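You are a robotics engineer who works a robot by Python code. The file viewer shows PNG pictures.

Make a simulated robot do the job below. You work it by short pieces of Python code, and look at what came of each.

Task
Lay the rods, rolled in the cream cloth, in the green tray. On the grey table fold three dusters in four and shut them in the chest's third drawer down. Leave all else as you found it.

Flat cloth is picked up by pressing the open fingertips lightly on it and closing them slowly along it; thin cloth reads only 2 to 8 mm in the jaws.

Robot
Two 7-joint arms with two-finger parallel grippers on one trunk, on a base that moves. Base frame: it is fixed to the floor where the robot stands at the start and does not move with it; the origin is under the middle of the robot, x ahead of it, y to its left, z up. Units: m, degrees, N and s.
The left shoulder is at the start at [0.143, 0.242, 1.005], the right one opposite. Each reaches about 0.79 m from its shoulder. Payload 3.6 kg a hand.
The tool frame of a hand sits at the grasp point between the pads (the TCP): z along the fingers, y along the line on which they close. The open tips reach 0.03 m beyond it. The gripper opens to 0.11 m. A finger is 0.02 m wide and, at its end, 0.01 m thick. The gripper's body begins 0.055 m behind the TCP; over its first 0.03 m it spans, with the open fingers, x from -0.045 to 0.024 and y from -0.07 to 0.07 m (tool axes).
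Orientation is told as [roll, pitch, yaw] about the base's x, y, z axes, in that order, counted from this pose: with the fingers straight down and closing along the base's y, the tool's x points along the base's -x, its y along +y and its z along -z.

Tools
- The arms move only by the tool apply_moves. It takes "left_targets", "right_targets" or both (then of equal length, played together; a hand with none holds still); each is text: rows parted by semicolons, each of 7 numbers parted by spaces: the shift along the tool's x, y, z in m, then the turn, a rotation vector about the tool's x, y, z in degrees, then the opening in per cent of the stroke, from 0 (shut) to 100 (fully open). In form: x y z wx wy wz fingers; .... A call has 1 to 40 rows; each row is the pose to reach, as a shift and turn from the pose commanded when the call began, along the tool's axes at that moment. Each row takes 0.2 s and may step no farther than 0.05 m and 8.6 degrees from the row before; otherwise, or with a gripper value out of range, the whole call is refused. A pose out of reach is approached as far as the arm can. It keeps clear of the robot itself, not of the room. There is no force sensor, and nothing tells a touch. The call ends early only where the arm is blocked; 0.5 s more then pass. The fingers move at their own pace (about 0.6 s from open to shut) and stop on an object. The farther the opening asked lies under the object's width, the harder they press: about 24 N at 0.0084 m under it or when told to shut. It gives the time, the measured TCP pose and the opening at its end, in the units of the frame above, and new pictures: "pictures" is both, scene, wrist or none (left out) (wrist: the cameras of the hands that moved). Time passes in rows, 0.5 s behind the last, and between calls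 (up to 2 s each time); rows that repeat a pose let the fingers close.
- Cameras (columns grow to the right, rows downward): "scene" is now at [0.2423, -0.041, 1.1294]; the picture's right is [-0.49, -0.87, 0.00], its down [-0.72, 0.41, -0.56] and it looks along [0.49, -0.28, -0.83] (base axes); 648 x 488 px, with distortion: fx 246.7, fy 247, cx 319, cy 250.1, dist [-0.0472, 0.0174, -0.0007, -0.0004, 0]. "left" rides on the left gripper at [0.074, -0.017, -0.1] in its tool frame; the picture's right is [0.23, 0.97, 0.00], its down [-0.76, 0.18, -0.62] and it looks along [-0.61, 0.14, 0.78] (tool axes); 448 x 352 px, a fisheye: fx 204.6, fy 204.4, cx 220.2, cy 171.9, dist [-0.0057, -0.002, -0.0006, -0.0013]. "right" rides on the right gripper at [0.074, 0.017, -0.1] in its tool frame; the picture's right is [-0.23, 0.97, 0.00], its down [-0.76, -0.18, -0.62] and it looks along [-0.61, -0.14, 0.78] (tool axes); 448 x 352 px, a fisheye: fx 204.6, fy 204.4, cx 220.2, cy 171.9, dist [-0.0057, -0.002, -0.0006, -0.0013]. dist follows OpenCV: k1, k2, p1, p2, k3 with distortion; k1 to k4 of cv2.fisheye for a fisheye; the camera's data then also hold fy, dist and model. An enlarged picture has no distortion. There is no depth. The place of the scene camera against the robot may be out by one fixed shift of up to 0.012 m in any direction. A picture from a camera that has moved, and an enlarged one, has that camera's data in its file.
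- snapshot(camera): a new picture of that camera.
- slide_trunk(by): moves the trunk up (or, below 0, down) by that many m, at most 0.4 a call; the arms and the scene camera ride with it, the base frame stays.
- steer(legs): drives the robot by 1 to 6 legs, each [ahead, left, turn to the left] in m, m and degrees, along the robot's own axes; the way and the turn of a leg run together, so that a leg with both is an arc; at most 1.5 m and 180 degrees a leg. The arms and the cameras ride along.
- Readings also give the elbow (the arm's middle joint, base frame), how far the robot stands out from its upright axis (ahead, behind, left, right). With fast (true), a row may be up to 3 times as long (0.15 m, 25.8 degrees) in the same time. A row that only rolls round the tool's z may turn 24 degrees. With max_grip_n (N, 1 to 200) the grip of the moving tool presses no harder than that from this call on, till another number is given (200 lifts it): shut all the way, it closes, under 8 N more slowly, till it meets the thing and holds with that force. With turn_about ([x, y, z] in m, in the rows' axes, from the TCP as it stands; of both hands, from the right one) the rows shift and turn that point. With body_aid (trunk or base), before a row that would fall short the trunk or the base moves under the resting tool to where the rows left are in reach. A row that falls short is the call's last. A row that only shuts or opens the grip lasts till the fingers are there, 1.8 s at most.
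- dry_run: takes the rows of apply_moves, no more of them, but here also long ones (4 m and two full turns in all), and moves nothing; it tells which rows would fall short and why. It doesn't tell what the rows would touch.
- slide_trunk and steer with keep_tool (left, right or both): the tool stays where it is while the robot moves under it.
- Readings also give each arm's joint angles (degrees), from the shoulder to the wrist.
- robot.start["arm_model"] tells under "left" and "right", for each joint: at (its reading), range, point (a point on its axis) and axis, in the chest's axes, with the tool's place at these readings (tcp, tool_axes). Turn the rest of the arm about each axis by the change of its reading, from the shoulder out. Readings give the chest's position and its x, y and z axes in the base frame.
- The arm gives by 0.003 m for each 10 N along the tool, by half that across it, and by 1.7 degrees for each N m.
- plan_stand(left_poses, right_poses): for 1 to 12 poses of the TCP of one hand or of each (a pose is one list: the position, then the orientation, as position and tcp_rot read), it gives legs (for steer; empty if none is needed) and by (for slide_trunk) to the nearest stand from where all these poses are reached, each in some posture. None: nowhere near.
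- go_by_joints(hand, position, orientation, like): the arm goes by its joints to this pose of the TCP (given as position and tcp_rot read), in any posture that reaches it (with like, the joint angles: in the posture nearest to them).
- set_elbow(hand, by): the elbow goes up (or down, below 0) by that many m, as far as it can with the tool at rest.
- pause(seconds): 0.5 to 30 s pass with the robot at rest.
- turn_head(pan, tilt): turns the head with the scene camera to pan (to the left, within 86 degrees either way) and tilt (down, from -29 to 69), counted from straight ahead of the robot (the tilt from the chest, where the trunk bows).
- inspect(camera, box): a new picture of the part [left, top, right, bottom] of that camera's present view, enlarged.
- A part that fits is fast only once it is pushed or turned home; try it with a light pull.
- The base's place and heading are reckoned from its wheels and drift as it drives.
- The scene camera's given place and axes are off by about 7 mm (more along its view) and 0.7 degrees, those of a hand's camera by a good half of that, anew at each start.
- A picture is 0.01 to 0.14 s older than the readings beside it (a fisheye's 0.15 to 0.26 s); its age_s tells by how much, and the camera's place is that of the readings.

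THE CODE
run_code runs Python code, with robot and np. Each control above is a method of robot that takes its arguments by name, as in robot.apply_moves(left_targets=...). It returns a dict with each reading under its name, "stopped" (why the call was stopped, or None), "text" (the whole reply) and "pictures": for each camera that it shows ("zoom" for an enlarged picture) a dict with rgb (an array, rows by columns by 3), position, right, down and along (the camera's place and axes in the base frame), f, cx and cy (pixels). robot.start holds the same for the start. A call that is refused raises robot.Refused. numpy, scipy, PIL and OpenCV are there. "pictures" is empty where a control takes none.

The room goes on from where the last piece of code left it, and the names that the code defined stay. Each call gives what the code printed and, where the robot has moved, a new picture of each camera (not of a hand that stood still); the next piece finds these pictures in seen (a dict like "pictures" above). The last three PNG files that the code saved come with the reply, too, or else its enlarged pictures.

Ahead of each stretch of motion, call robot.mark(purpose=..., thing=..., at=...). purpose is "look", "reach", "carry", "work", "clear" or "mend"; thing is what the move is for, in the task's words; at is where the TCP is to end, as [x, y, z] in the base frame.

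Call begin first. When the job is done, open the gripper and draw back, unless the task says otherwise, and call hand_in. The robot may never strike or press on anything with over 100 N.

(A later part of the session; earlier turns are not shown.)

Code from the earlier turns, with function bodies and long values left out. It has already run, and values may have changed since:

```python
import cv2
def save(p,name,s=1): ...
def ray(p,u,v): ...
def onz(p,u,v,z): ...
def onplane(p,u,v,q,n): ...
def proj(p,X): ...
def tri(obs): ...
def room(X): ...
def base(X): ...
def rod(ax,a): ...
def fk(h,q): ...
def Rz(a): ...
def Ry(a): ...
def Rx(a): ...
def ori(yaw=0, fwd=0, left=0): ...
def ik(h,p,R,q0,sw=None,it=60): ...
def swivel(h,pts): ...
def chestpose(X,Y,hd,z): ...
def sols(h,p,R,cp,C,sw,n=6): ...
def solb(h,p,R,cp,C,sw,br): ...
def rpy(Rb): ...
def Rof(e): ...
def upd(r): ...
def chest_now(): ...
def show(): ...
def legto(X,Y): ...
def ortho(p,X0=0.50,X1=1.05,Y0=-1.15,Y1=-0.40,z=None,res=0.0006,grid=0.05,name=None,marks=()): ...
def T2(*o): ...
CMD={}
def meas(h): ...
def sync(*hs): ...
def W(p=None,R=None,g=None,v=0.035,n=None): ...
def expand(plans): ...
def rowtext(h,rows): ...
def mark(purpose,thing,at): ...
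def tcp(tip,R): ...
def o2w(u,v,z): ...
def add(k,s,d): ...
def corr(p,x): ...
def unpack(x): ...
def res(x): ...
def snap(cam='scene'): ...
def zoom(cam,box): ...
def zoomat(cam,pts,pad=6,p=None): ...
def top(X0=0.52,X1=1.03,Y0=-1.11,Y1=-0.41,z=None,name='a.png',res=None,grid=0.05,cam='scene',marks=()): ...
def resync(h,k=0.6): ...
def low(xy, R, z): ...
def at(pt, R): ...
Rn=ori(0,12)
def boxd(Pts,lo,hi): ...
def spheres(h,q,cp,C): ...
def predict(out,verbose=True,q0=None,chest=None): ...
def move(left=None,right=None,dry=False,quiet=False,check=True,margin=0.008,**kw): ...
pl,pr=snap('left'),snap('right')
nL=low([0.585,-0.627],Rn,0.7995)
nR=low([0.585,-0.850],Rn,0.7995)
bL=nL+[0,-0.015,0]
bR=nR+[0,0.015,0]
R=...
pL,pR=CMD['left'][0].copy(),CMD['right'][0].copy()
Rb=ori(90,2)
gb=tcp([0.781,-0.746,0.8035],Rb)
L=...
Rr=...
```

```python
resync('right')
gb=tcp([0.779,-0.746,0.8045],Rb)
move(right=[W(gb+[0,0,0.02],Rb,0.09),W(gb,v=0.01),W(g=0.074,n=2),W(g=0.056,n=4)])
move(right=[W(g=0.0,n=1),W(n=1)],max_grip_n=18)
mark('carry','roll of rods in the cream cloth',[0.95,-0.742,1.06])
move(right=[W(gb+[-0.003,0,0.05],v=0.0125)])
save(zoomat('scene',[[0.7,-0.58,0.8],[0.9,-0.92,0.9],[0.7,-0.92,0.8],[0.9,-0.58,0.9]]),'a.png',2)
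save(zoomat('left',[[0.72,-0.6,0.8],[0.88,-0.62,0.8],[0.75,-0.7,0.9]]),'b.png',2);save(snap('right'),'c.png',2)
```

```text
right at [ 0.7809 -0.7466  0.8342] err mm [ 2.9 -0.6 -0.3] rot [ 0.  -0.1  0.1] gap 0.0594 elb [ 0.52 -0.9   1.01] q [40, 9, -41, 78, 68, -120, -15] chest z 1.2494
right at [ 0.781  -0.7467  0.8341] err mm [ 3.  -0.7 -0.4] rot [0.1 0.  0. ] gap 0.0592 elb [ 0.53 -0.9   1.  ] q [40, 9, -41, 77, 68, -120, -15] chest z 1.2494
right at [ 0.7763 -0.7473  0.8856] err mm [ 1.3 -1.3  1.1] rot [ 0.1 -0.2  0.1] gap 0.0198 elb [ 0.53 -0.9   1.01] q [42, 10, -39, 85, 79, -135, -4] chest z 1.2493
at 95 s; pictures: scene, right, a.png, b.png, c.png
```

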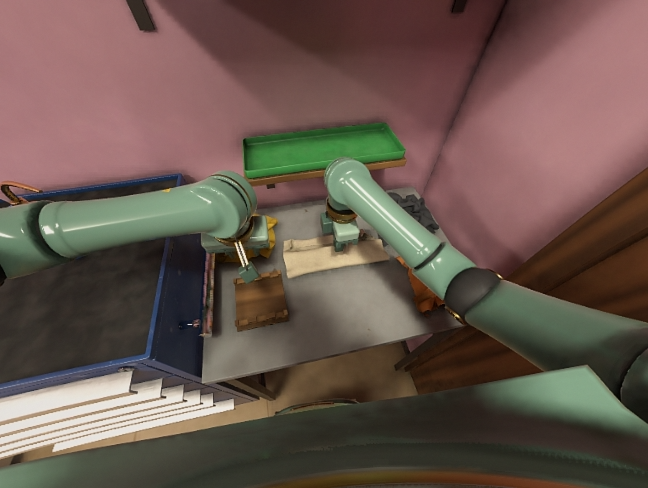

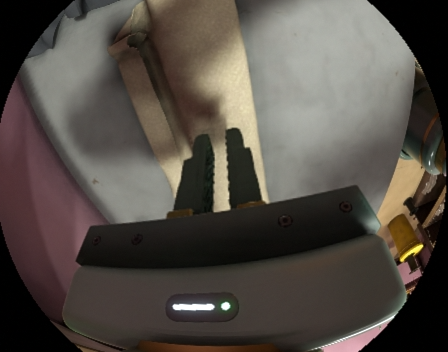

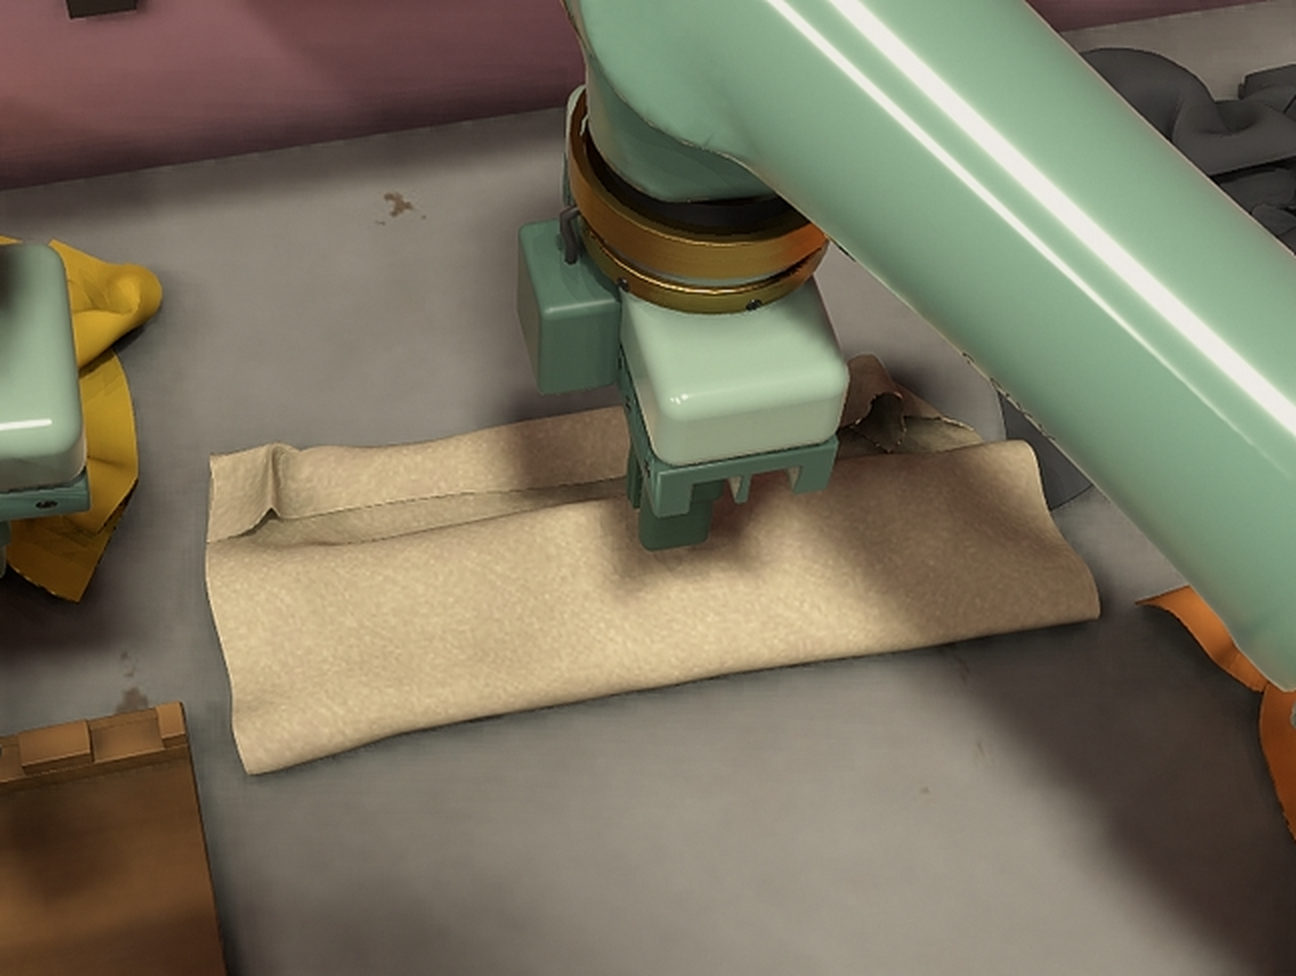

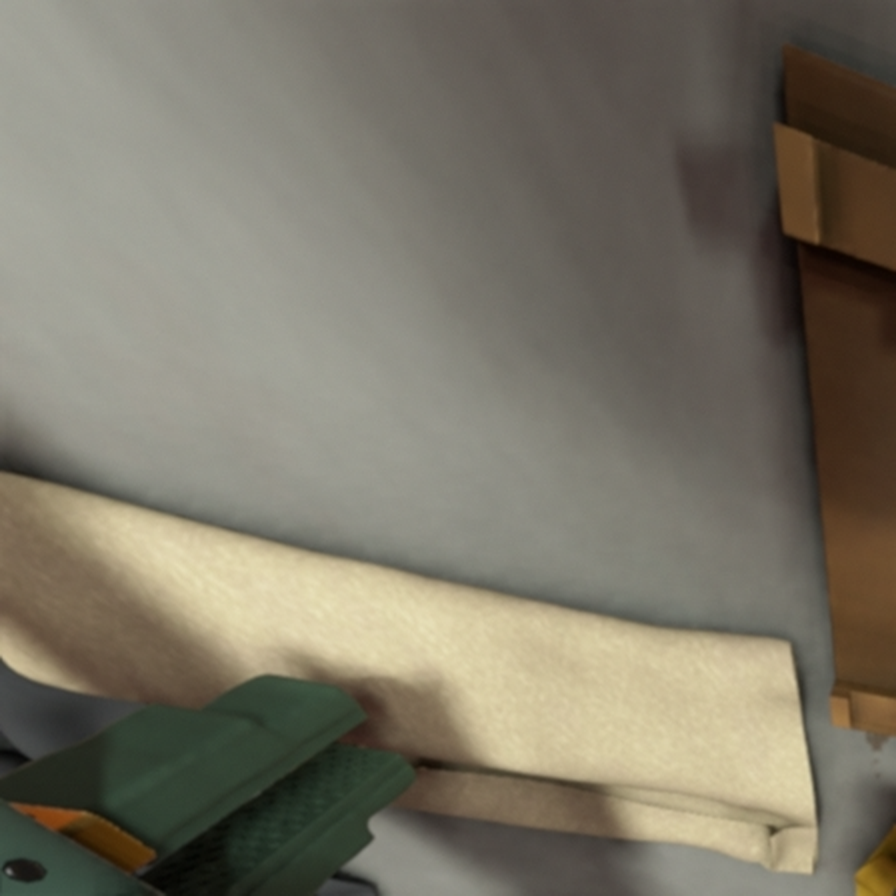

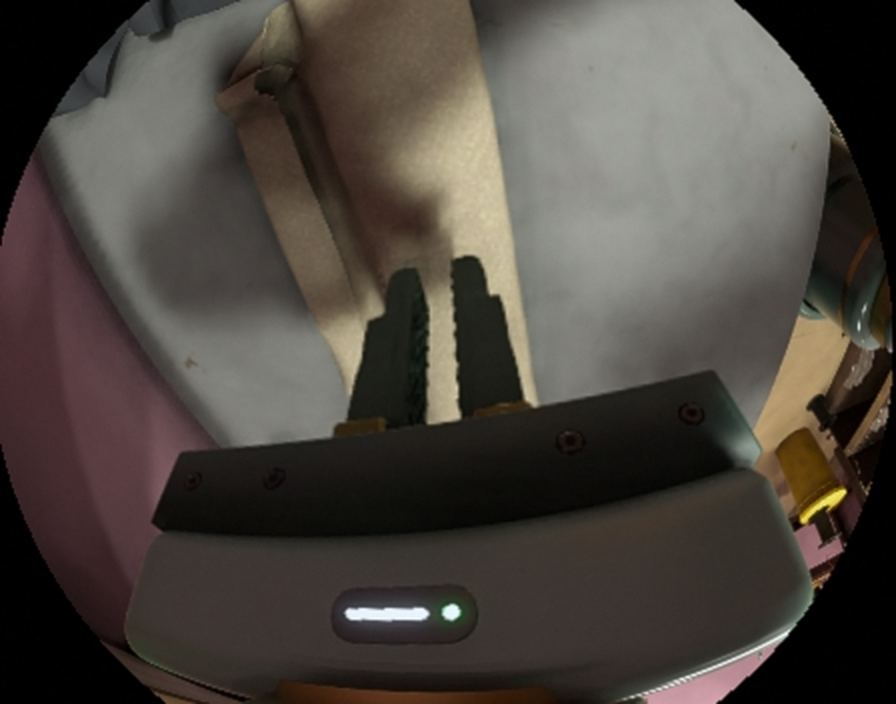

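```python
pa=top(0.66,0.92,-0.95,-0.55)
pr=zoom('right',[100,0,290,190]);save(pr,'b.png',2)
def sweep(pics,X0,X1,Y0,Y1,zs,res=0.0007,win=15):
    sc=[]
    for z in zs:
        ims=[]
        for p in pics:
            g=ortho(p,X0,X1,Y0,Y1,z,res,0).astype(np.float32).mean(2);g=cv2.GaussianBlur(g,(0,0),0.8)
            g=g-cv2.GaussianBlur(g,(0,0),4);ims.append(g)
        s=0
        for i in range(len(ims)):
            for j in range(i):
                b=lambda a:cv2.GaussianBlur(a,(0,0),win/2.5)
                s=s+b(ims[i]*ims[j])/np.sqrt(b(ims[i]**2)*b(ims[j]**2)+1e-3)
        sc.append(s)
    sc=np.array(sc);return np.array(zs)[sc.argmax(0)],sc.max(0),sc
zs=np.arange(0.798,0.85,0.001)
H,c,sc=sweep([pa,pr],0.72,0.89,-0.84,-0.76,zs)
prof=sc[:,:,20:100].mean(2)
for i in range(0,prof.shape[1],6): print(round(0.89-i*0.0007,3),round(zs[prof[:,i].argmax()],3),round(float(prof[:,i].max()),2),end=' | ')
```

```text
a.png X=0.920-v*0.000320 Y=-0.550-u*0.000320
0.89 0.842 0.07 | 0.886 0.842 0.04 | 0.882 0.842 0.04 | 0.877 0.845 0.06 | 0.873 0.848 0.09 | 0.869 0.849 0.12 | 0.865 0.849 0.1 | 0.861 0.819 0.23 | 0.856 0.822 0.31 | 0.852 0.814 0.32 | 0.848 0.798 0.42 | 0.844 0.798 0.67 | 0.84 0.798 0.67 | 0.835 0.798 0.62 | 0.831 0.799 0.44 | 0.827 0.802 0.22 | 0.823 0.805 0.14 | 0.819 0.807 0.13 | 0.814 0.833 0.23 | 0.81 0.834 0.34 | 0.806 0.836 0.31 | 0.802 0.837 0.22 | 0.798 0.829 0.25 | 0.793 0.829 0.35 | 0.789 0.829 0.4 | 0.785 0.828 0.47 | 0.781 0.827 0.52 | 0.777 0.826 0.51 | 0.772 0.825 0.53 | 0.768 0.824 0.55 | 0.764 0.823 0.49 | 0.76 0.821 0.39 | 0.756 0.806 0.64 | 0.751 0.806 0.77 | 0.747 0.806 0.79 | 0.743 0.806 0.8 | 0.739 0.806 0.81 | 0.735 0.806 0.75 | 0.73 0.807 0.49 | 0.726 0.799 0.5 | 0.722 0.799 0.56 |
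at 95 s; pictures: a.png, b.png
```

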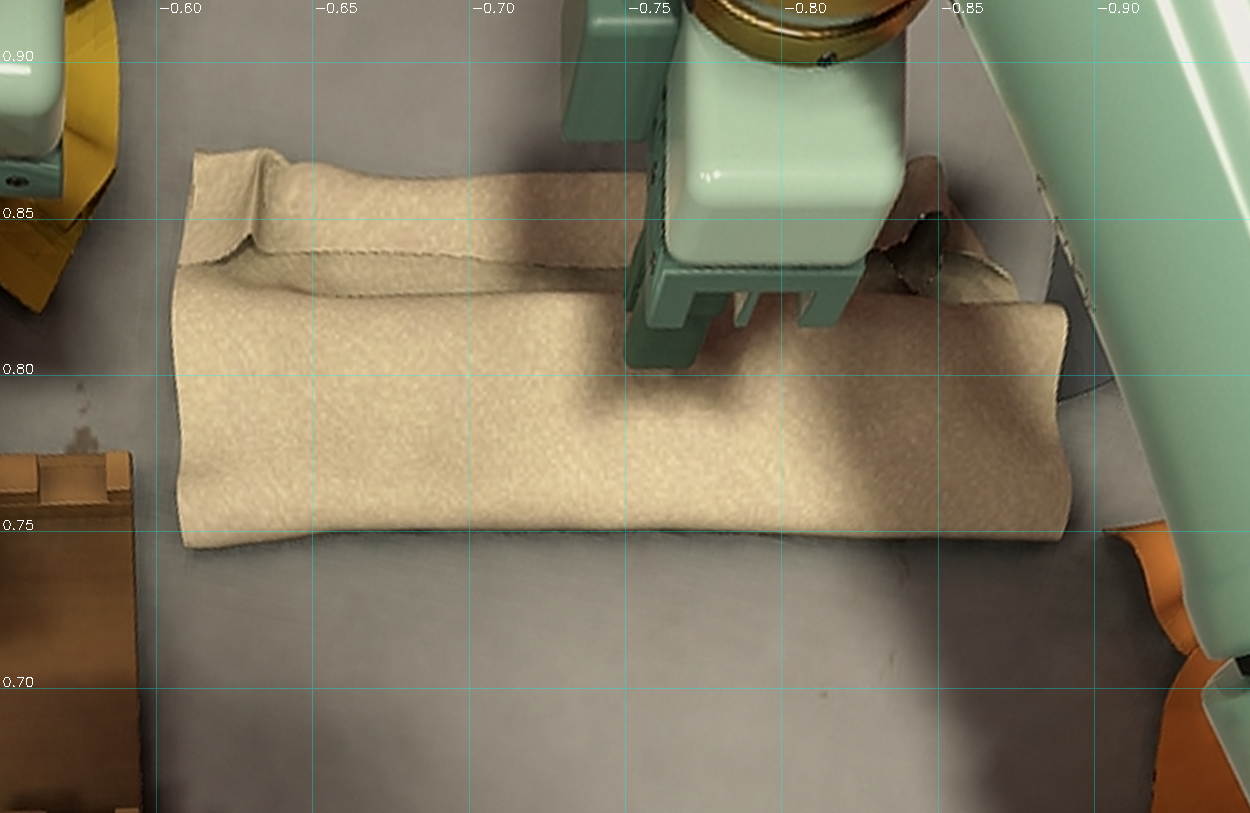

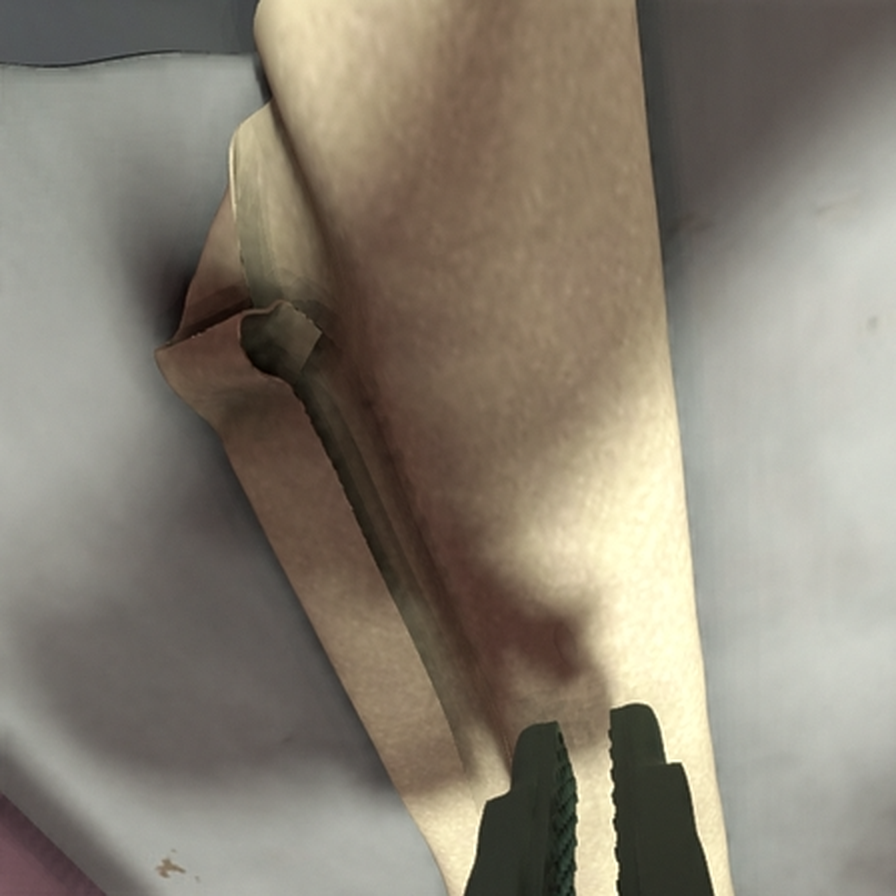

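```python
resync('left');resync('right')
RbL=ori(-90,2);RbR=ori(90,2)
eL=tcp([0.778,-0.6285,0.8022],RbL);eR=tcp([0.778,-0.8635,0.8022],RbR)
mark('mend','roll of rods in the cream cloth',eR)
L=[W([0.765,-0.585,0.915],ori(-45,9,2),0.06),W(eL+[0,0,0.045],RbL,0.084)]
Rr=[W([0.777,-0.81,0.886],RbR,0.06),W(eR+[0,0,0.045],RbR,0.084)]
move(left=L,right=Rr,max_grip_n=200)
pl,pr=snap('left'),snap('right');save(zoom('left',[140,20,330,210]),'a.png',2);save(zoom('right',[120,20,310,210]),'b.png',2)
top(0.66,0.92,-0.95,-0.55,z=0.815,name='c.png');
```

```text
left at [ 0.7768 -0.6311  0.8772] err mm [-0.1 -2.6  0. ] rot [ 0.   0.2 -0.1] gap 0.0837 elb [ 0.64 -0.38  1.11] q [69, 8, -85, 74, 94, -100, 10] chest z 1.2491
right at [ 0.7762 -0.8633  0.876 ] err mm [-0.8  0.2 -1.2] rot [0.1 0.4 0.4] gap 0.084 elb [ 0.51 -0.97  1.01] q [38, 22, -31, 88, 82, -131, -17] chest z 1.2491
c.png X=0.920-v*0.000320 Y=-0.550-u*0.000320
at 98 s; pictures: scene, right, left, a.png, b.png, c.png
```

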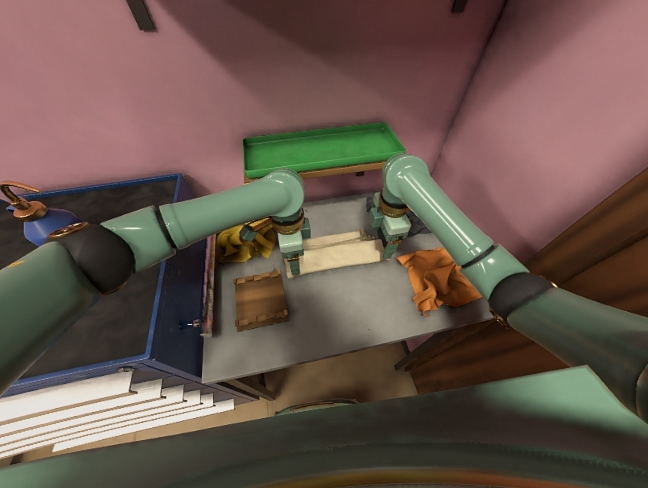

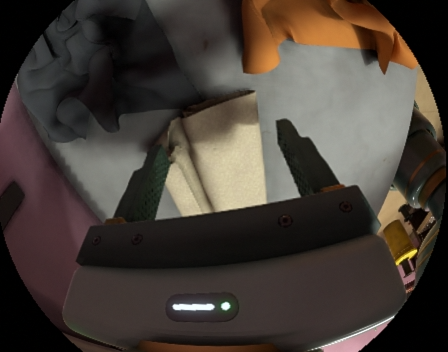

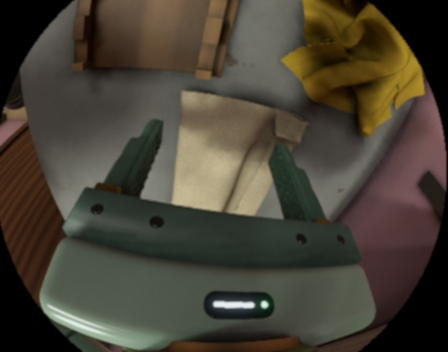

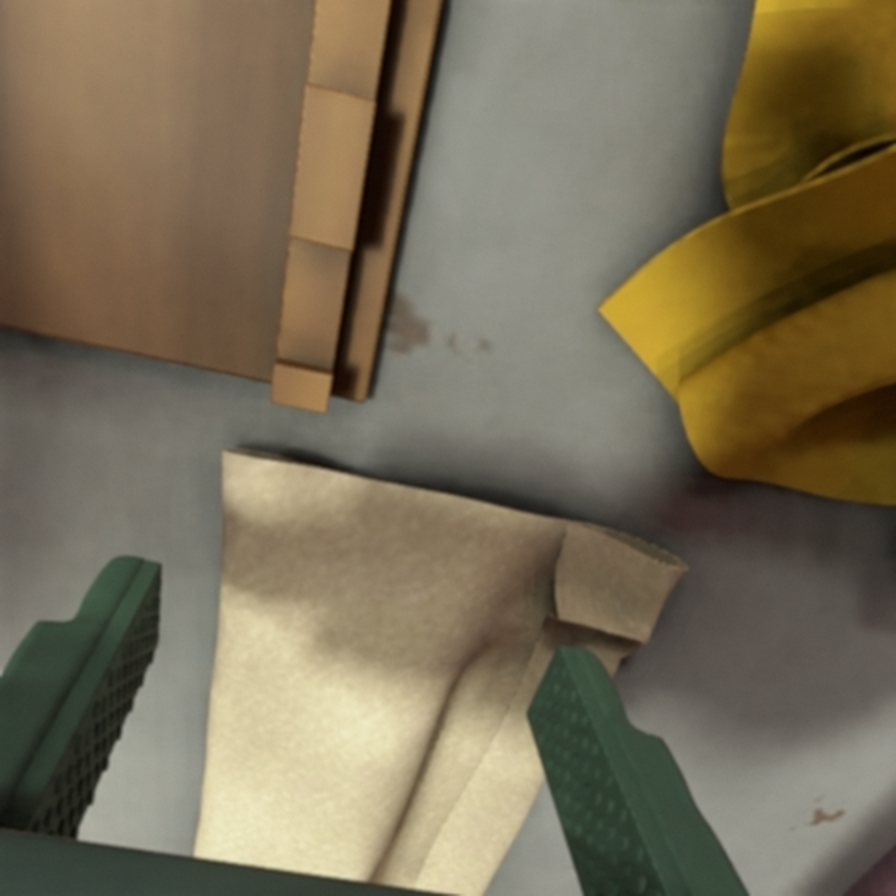

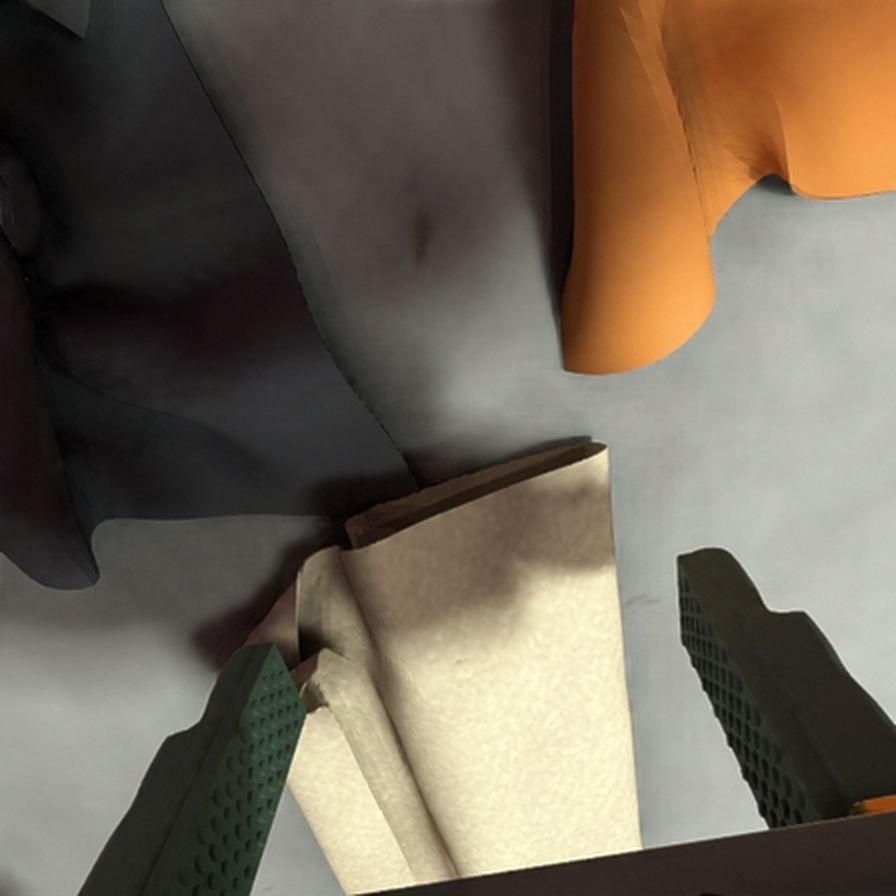

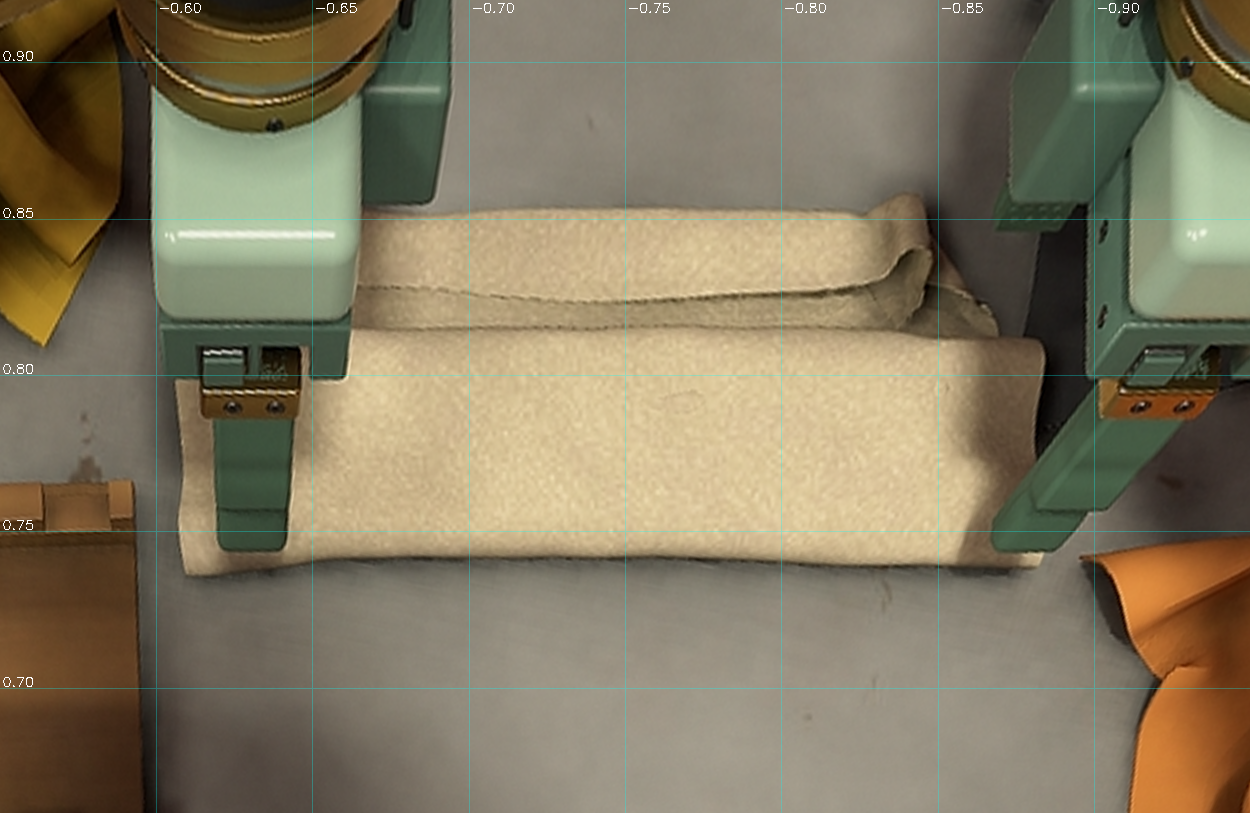

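```python
z=zoom('right',[185,75,265,125]);im=(255*(z['rgb']/255.)**0.55).astype(np.uint8);save(im,'a.png',2)
zl=zoom('left',[175,70,315,150]);im=(255*(zl['rgb']/255.)**0.7).astype(np.uint8);save(im,'b.png',2)
pa=zoomat('scene',[[0.72,-0.66,0.8],[0.87,-0.89,0.8],[0.72,-0.89,0.8],[0.87,-0.66,0.8]]);save(pa,'c.png',2)
pr=zoom('right',[160,80,280,220]);pl=zoom('left',[160,80,310,220])
for pw,Y0,Y1 in((pr,-0.845,-0.80),(pr,-0.875,-0.85),(pl,-0.71,-0.67)):
    H,c,sc=sweep([pa,pw],0.73,0.83,Y0,Y1,zs);prof=sc.mean(2)
    print([(round(0.83-i*0.0007,3),round(float(zs[prof[:,i].argmax()]),3)) for i in range(0,prof.shape[1],8)])
```

```text
[(0.83, 0.816), (0.824, 0.816), (0.819, 0.819), (0.813, 0.821), (0.808, 0.822), (0.802, 0.824), (0.796, 0.826), (0.791, 0.83), (0.785, 0.839), (0.78, 0.848), (0.774, 0.832), (0.768, 0.823), (0.763, 0.823), (0.757, 0.808), (0.752, 0.808), (0.746, 0.808), (0.74, 0.808), (0.735, 0.808)]
[(0.83, 0.807), (0.824, 0.823), (0.819, 0.823), (0.813, 0.823), (0.808, 0.824), (0.802, 0.825), (0.796, 0.826), (0.791, 0.825), (0.785, 0.823), (0.78, 0.821), (0.774, 0.821), (0.768, 0.821), (0.763, 0.82), (0.757, 0.818), (0.752, 0.815), (0.746, 0.814), (0.74, 0.802), (0.735, 0.827)]
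[(0.83, 0.846), (0.824, 0.813), (0.819, 0.816), (0.813, 0.817), (0.808, 0.818), (0.802, 0.819), (0.796, 0.849), (0.791, 0.833), (0.785, 0.833), (0.78, 0.83), (0.774, 0.83), (0.768, 0.831), (0.763, 0.836), (0.757, 0.808), (0.752, 0.808), (0.746, 0.808), (0.74, 0.808), (0.735, 0.809)]
at 98 s; pictures: a.png, b.png, c.png
```

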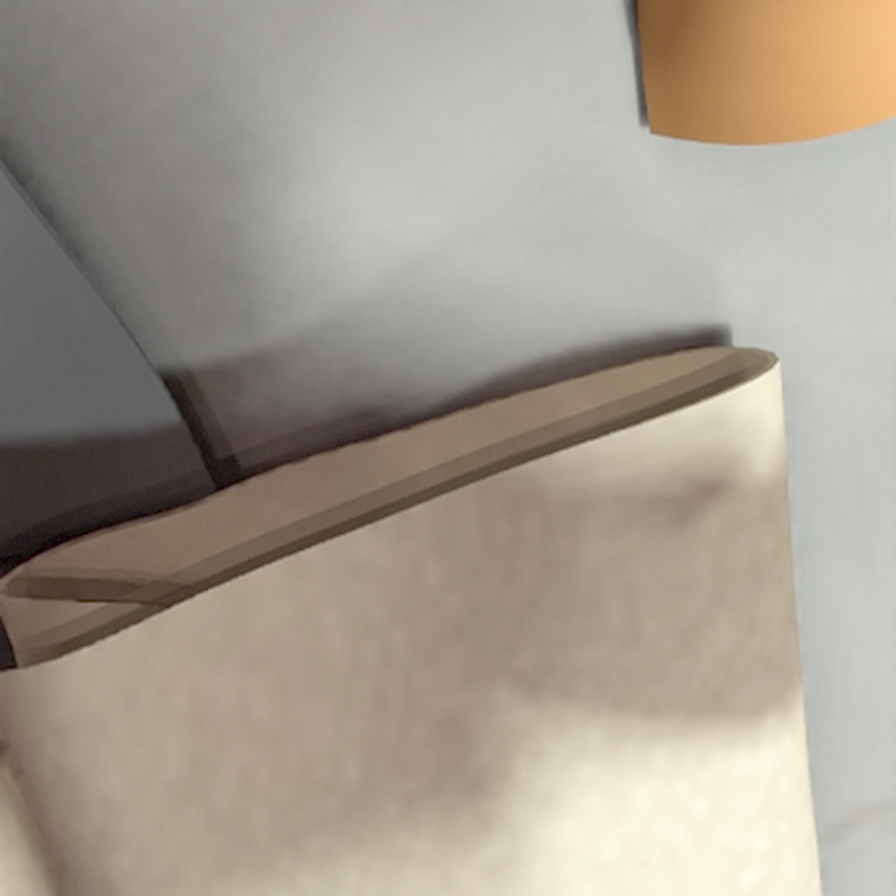

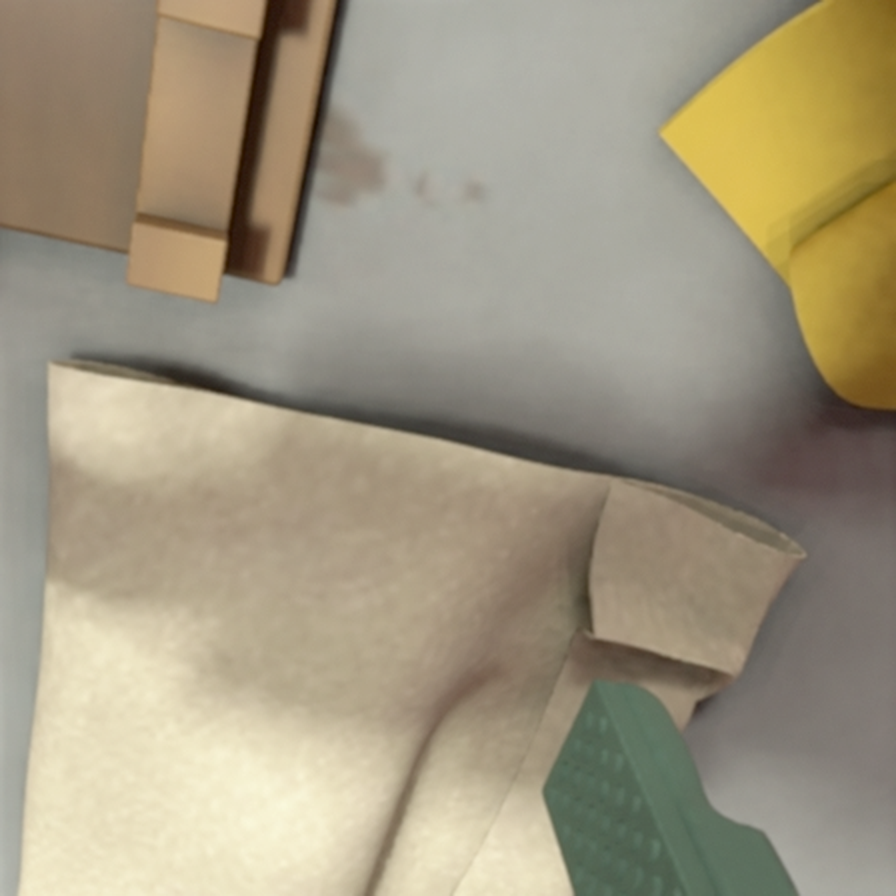

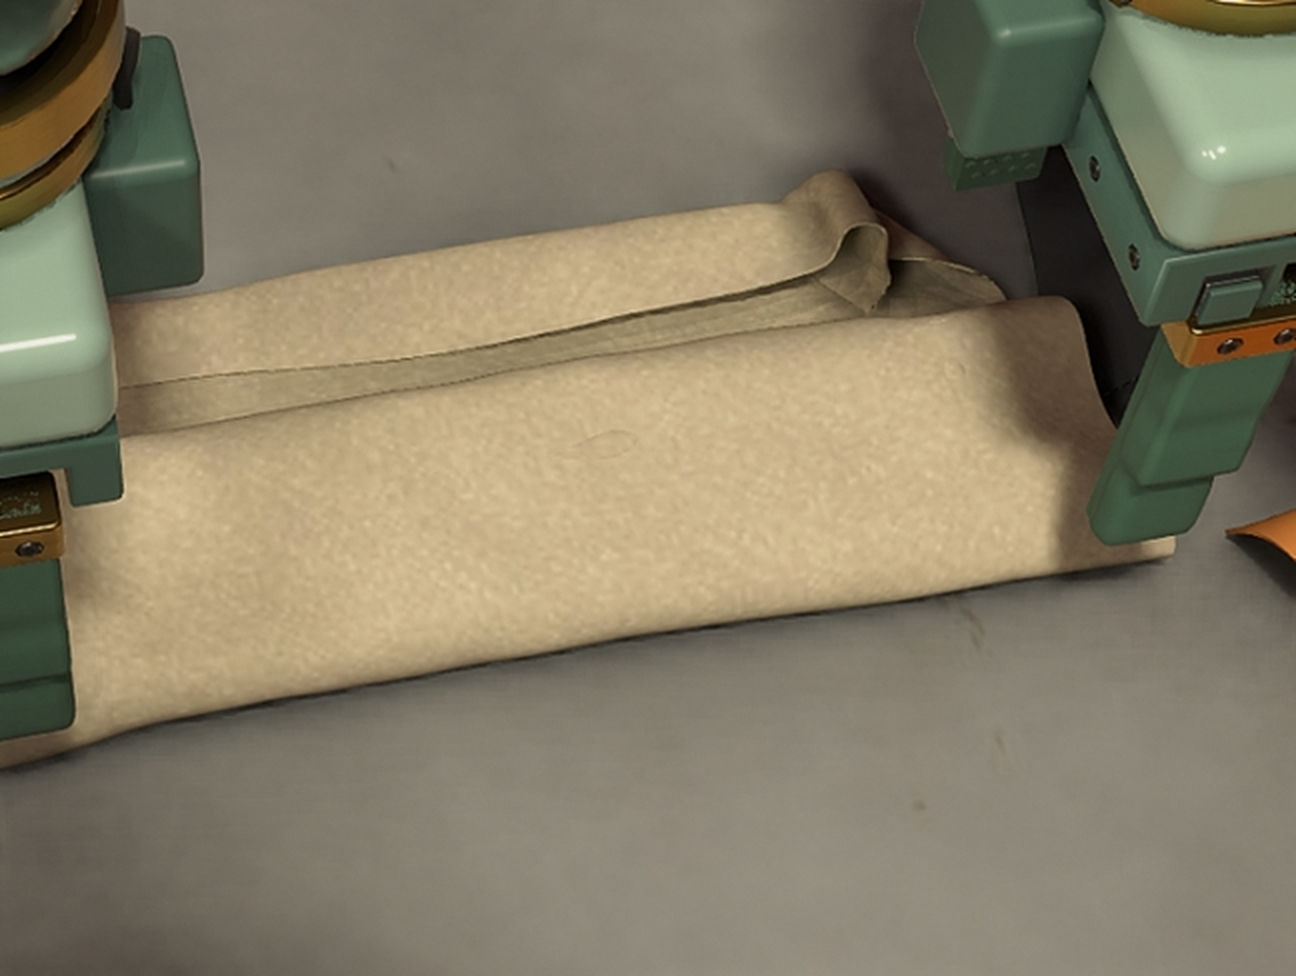

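```python
resync('left');resync('right')
eL=tcp([0.777,-0.628,0.8022],RbL);eR=tcp([0.777,-0.8635,0.8022],RbR)
dz=np.array([0,0,-0.0012])
move(left=[W(eL+[0,0,0.015]),W(eL,n=2),W(eL+dz,g=0.05,n=4),W(eL+dz+[0,-0.001,0],g=0.008,n=6),W(g=0.0,n=1),W(n=1)],
     right=[W(eR+[0,0,0.015]),W(eR,n=2),W(eR+dz,g=0.05,n=4),W(eR+dz+[0,0.001,0],g=0.008,n=6),W(g=0.0,n=1),W(n=1)])
def look3():
    save(zoomat('scene',[[0.72,-0.60,0.8],[0.87,-0.89,0.85],[0.72,-0.89,0.8],[0.87,-0.60,0.85]]),'a.png',2)
    save(zoom('left',[150,60,300,210]),'b.png',2);save(zoom('right',[140,60,290,210]),'c.png',2)
look3()
```

```text
left at [ 0.7751 -0.628   0.8324] err mm [-0.8  1.   1.4] rot [-0.  -0.5 -0. ] gap 0.0045 elb [ 0.63 -0.38  1.09] q [64, 7, -85, 69, 87, -94, 5] chest z 1.2499
right at [ 0.7771 -0.8638  0.8329] err mm [ 1.1 -1.3  1.9] rot [ 0.  -0.   0.1] gap 0.0039 elb [ 0.5  -0.96  1.  ] q [36, 20, -31, 82, 72, -120, -27] chest z 1.2499
at 113 s; pictures: scene, right, left, a.png, b.png, c.png
```

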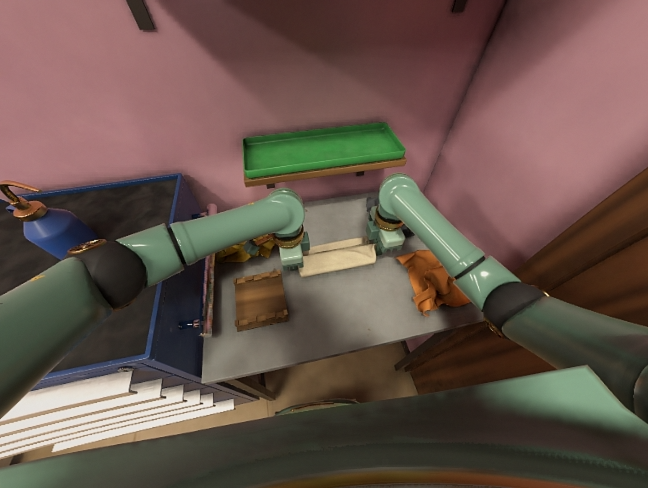

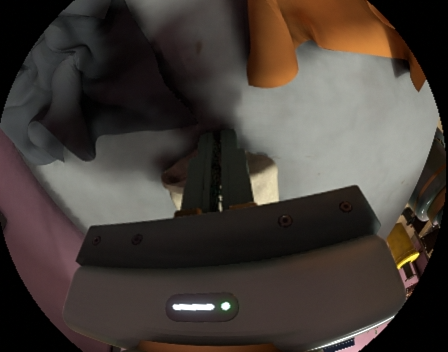

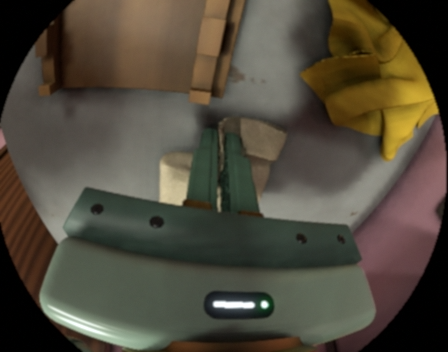

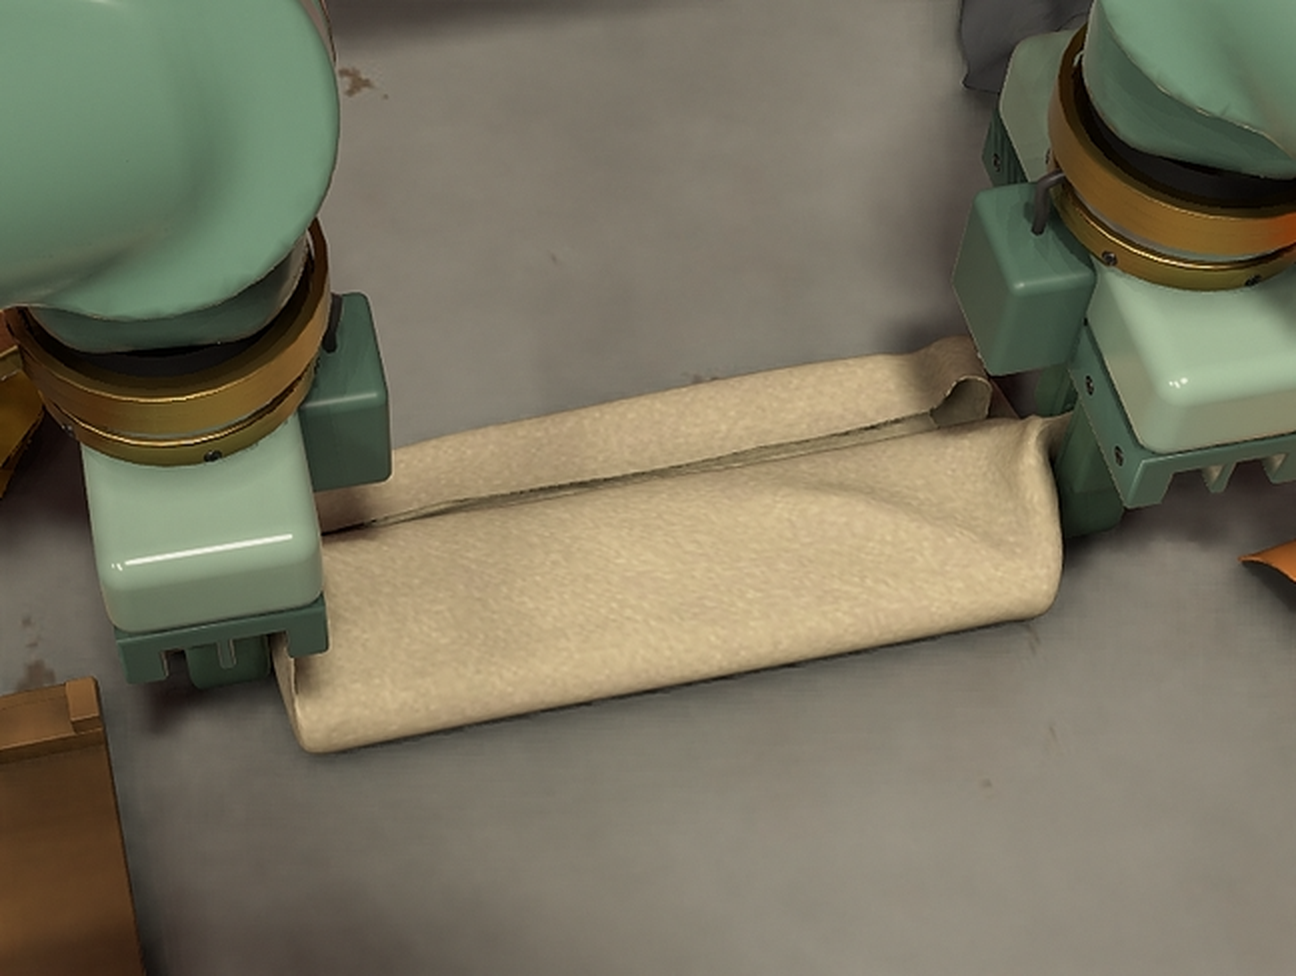

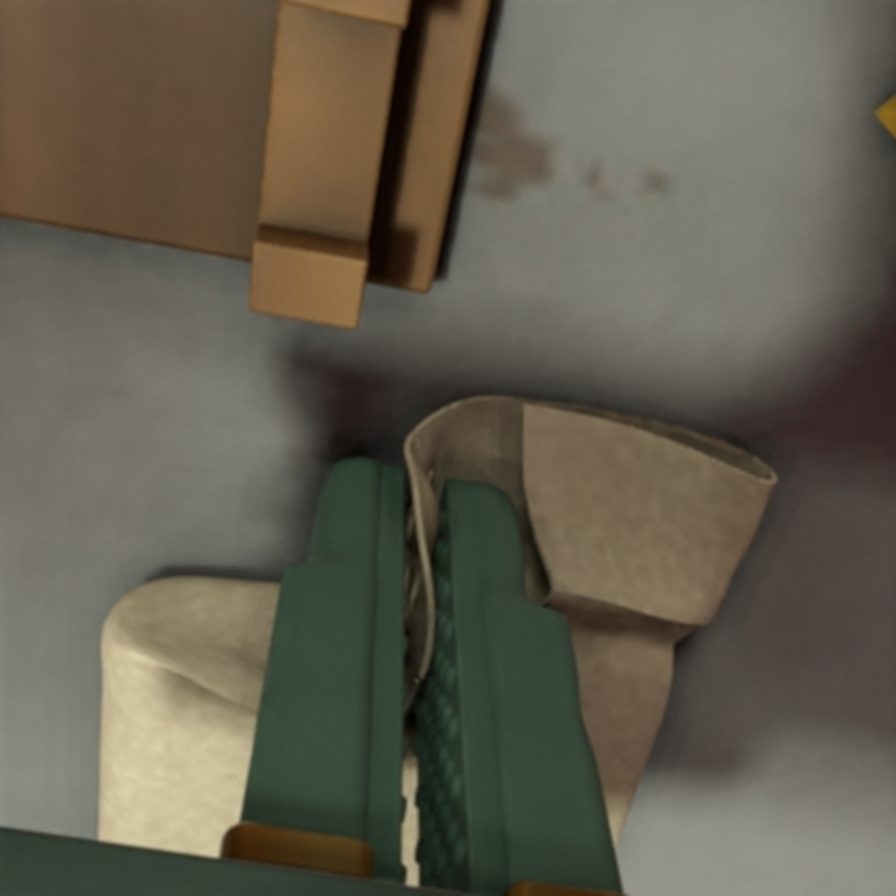

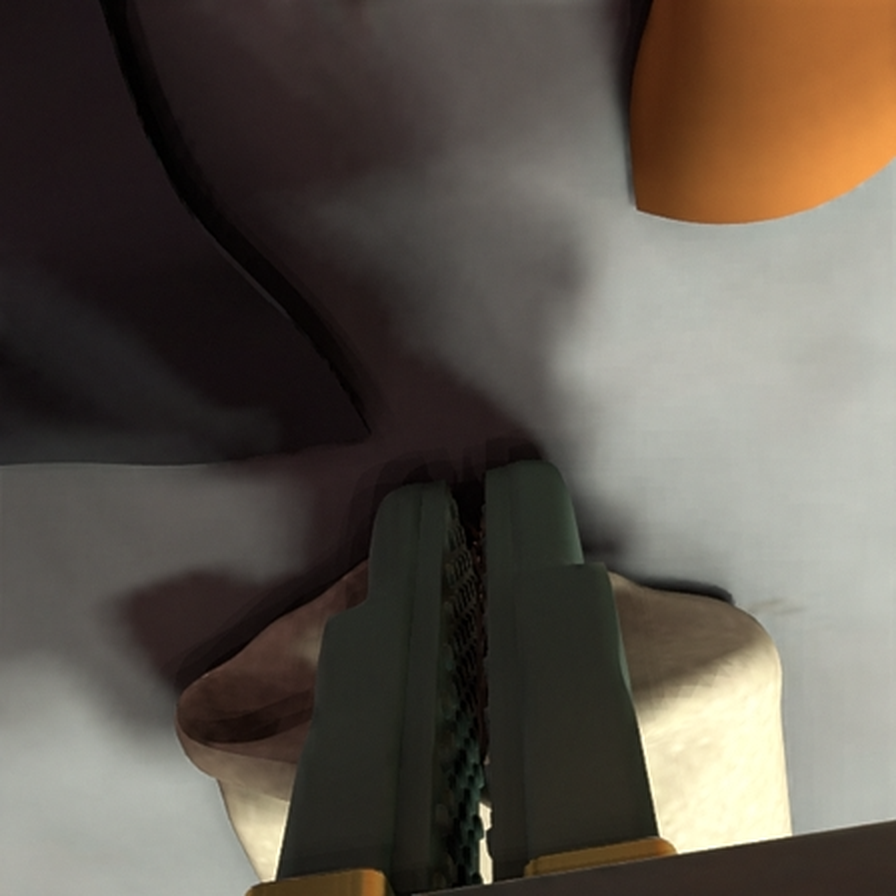

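```python
eL,eR=CMD['left'][0].copy(),CMD['right'][0].copy()
mark('carry','roll of rods in the cream cloth',[0.95,-0.863,1.06])
move(left=[W(eL+[0,-0.001,0.045],v=0.012)],right=[W(eR+[0,0.001,0.045],v=0.012)])
look3()
```

```text
left at [ 0.7739 -0.6275  0.876 ] err mm [-2.1  2.5  0. ] rot [ 0.1 -0.  -0.2] gap 0.0043 elb [ 0.64 -0.37  1.11] q [69, 9, -84, 75, 93, -101, 11] chest z 1.2498
right at [ 0.777  -0.8623  0.876 ] err mm [ 1.1 -0.8  0. ] rot [-0.1  0.2 -0. ] gap 0.0038 elb [ 0.51 -0.97  1.01] q [38, 21, -30, 88, 81, -132, -17] chest z 1.2498
at 115 s; pictures: scene, right, left, a.png, b.png, c.png
```

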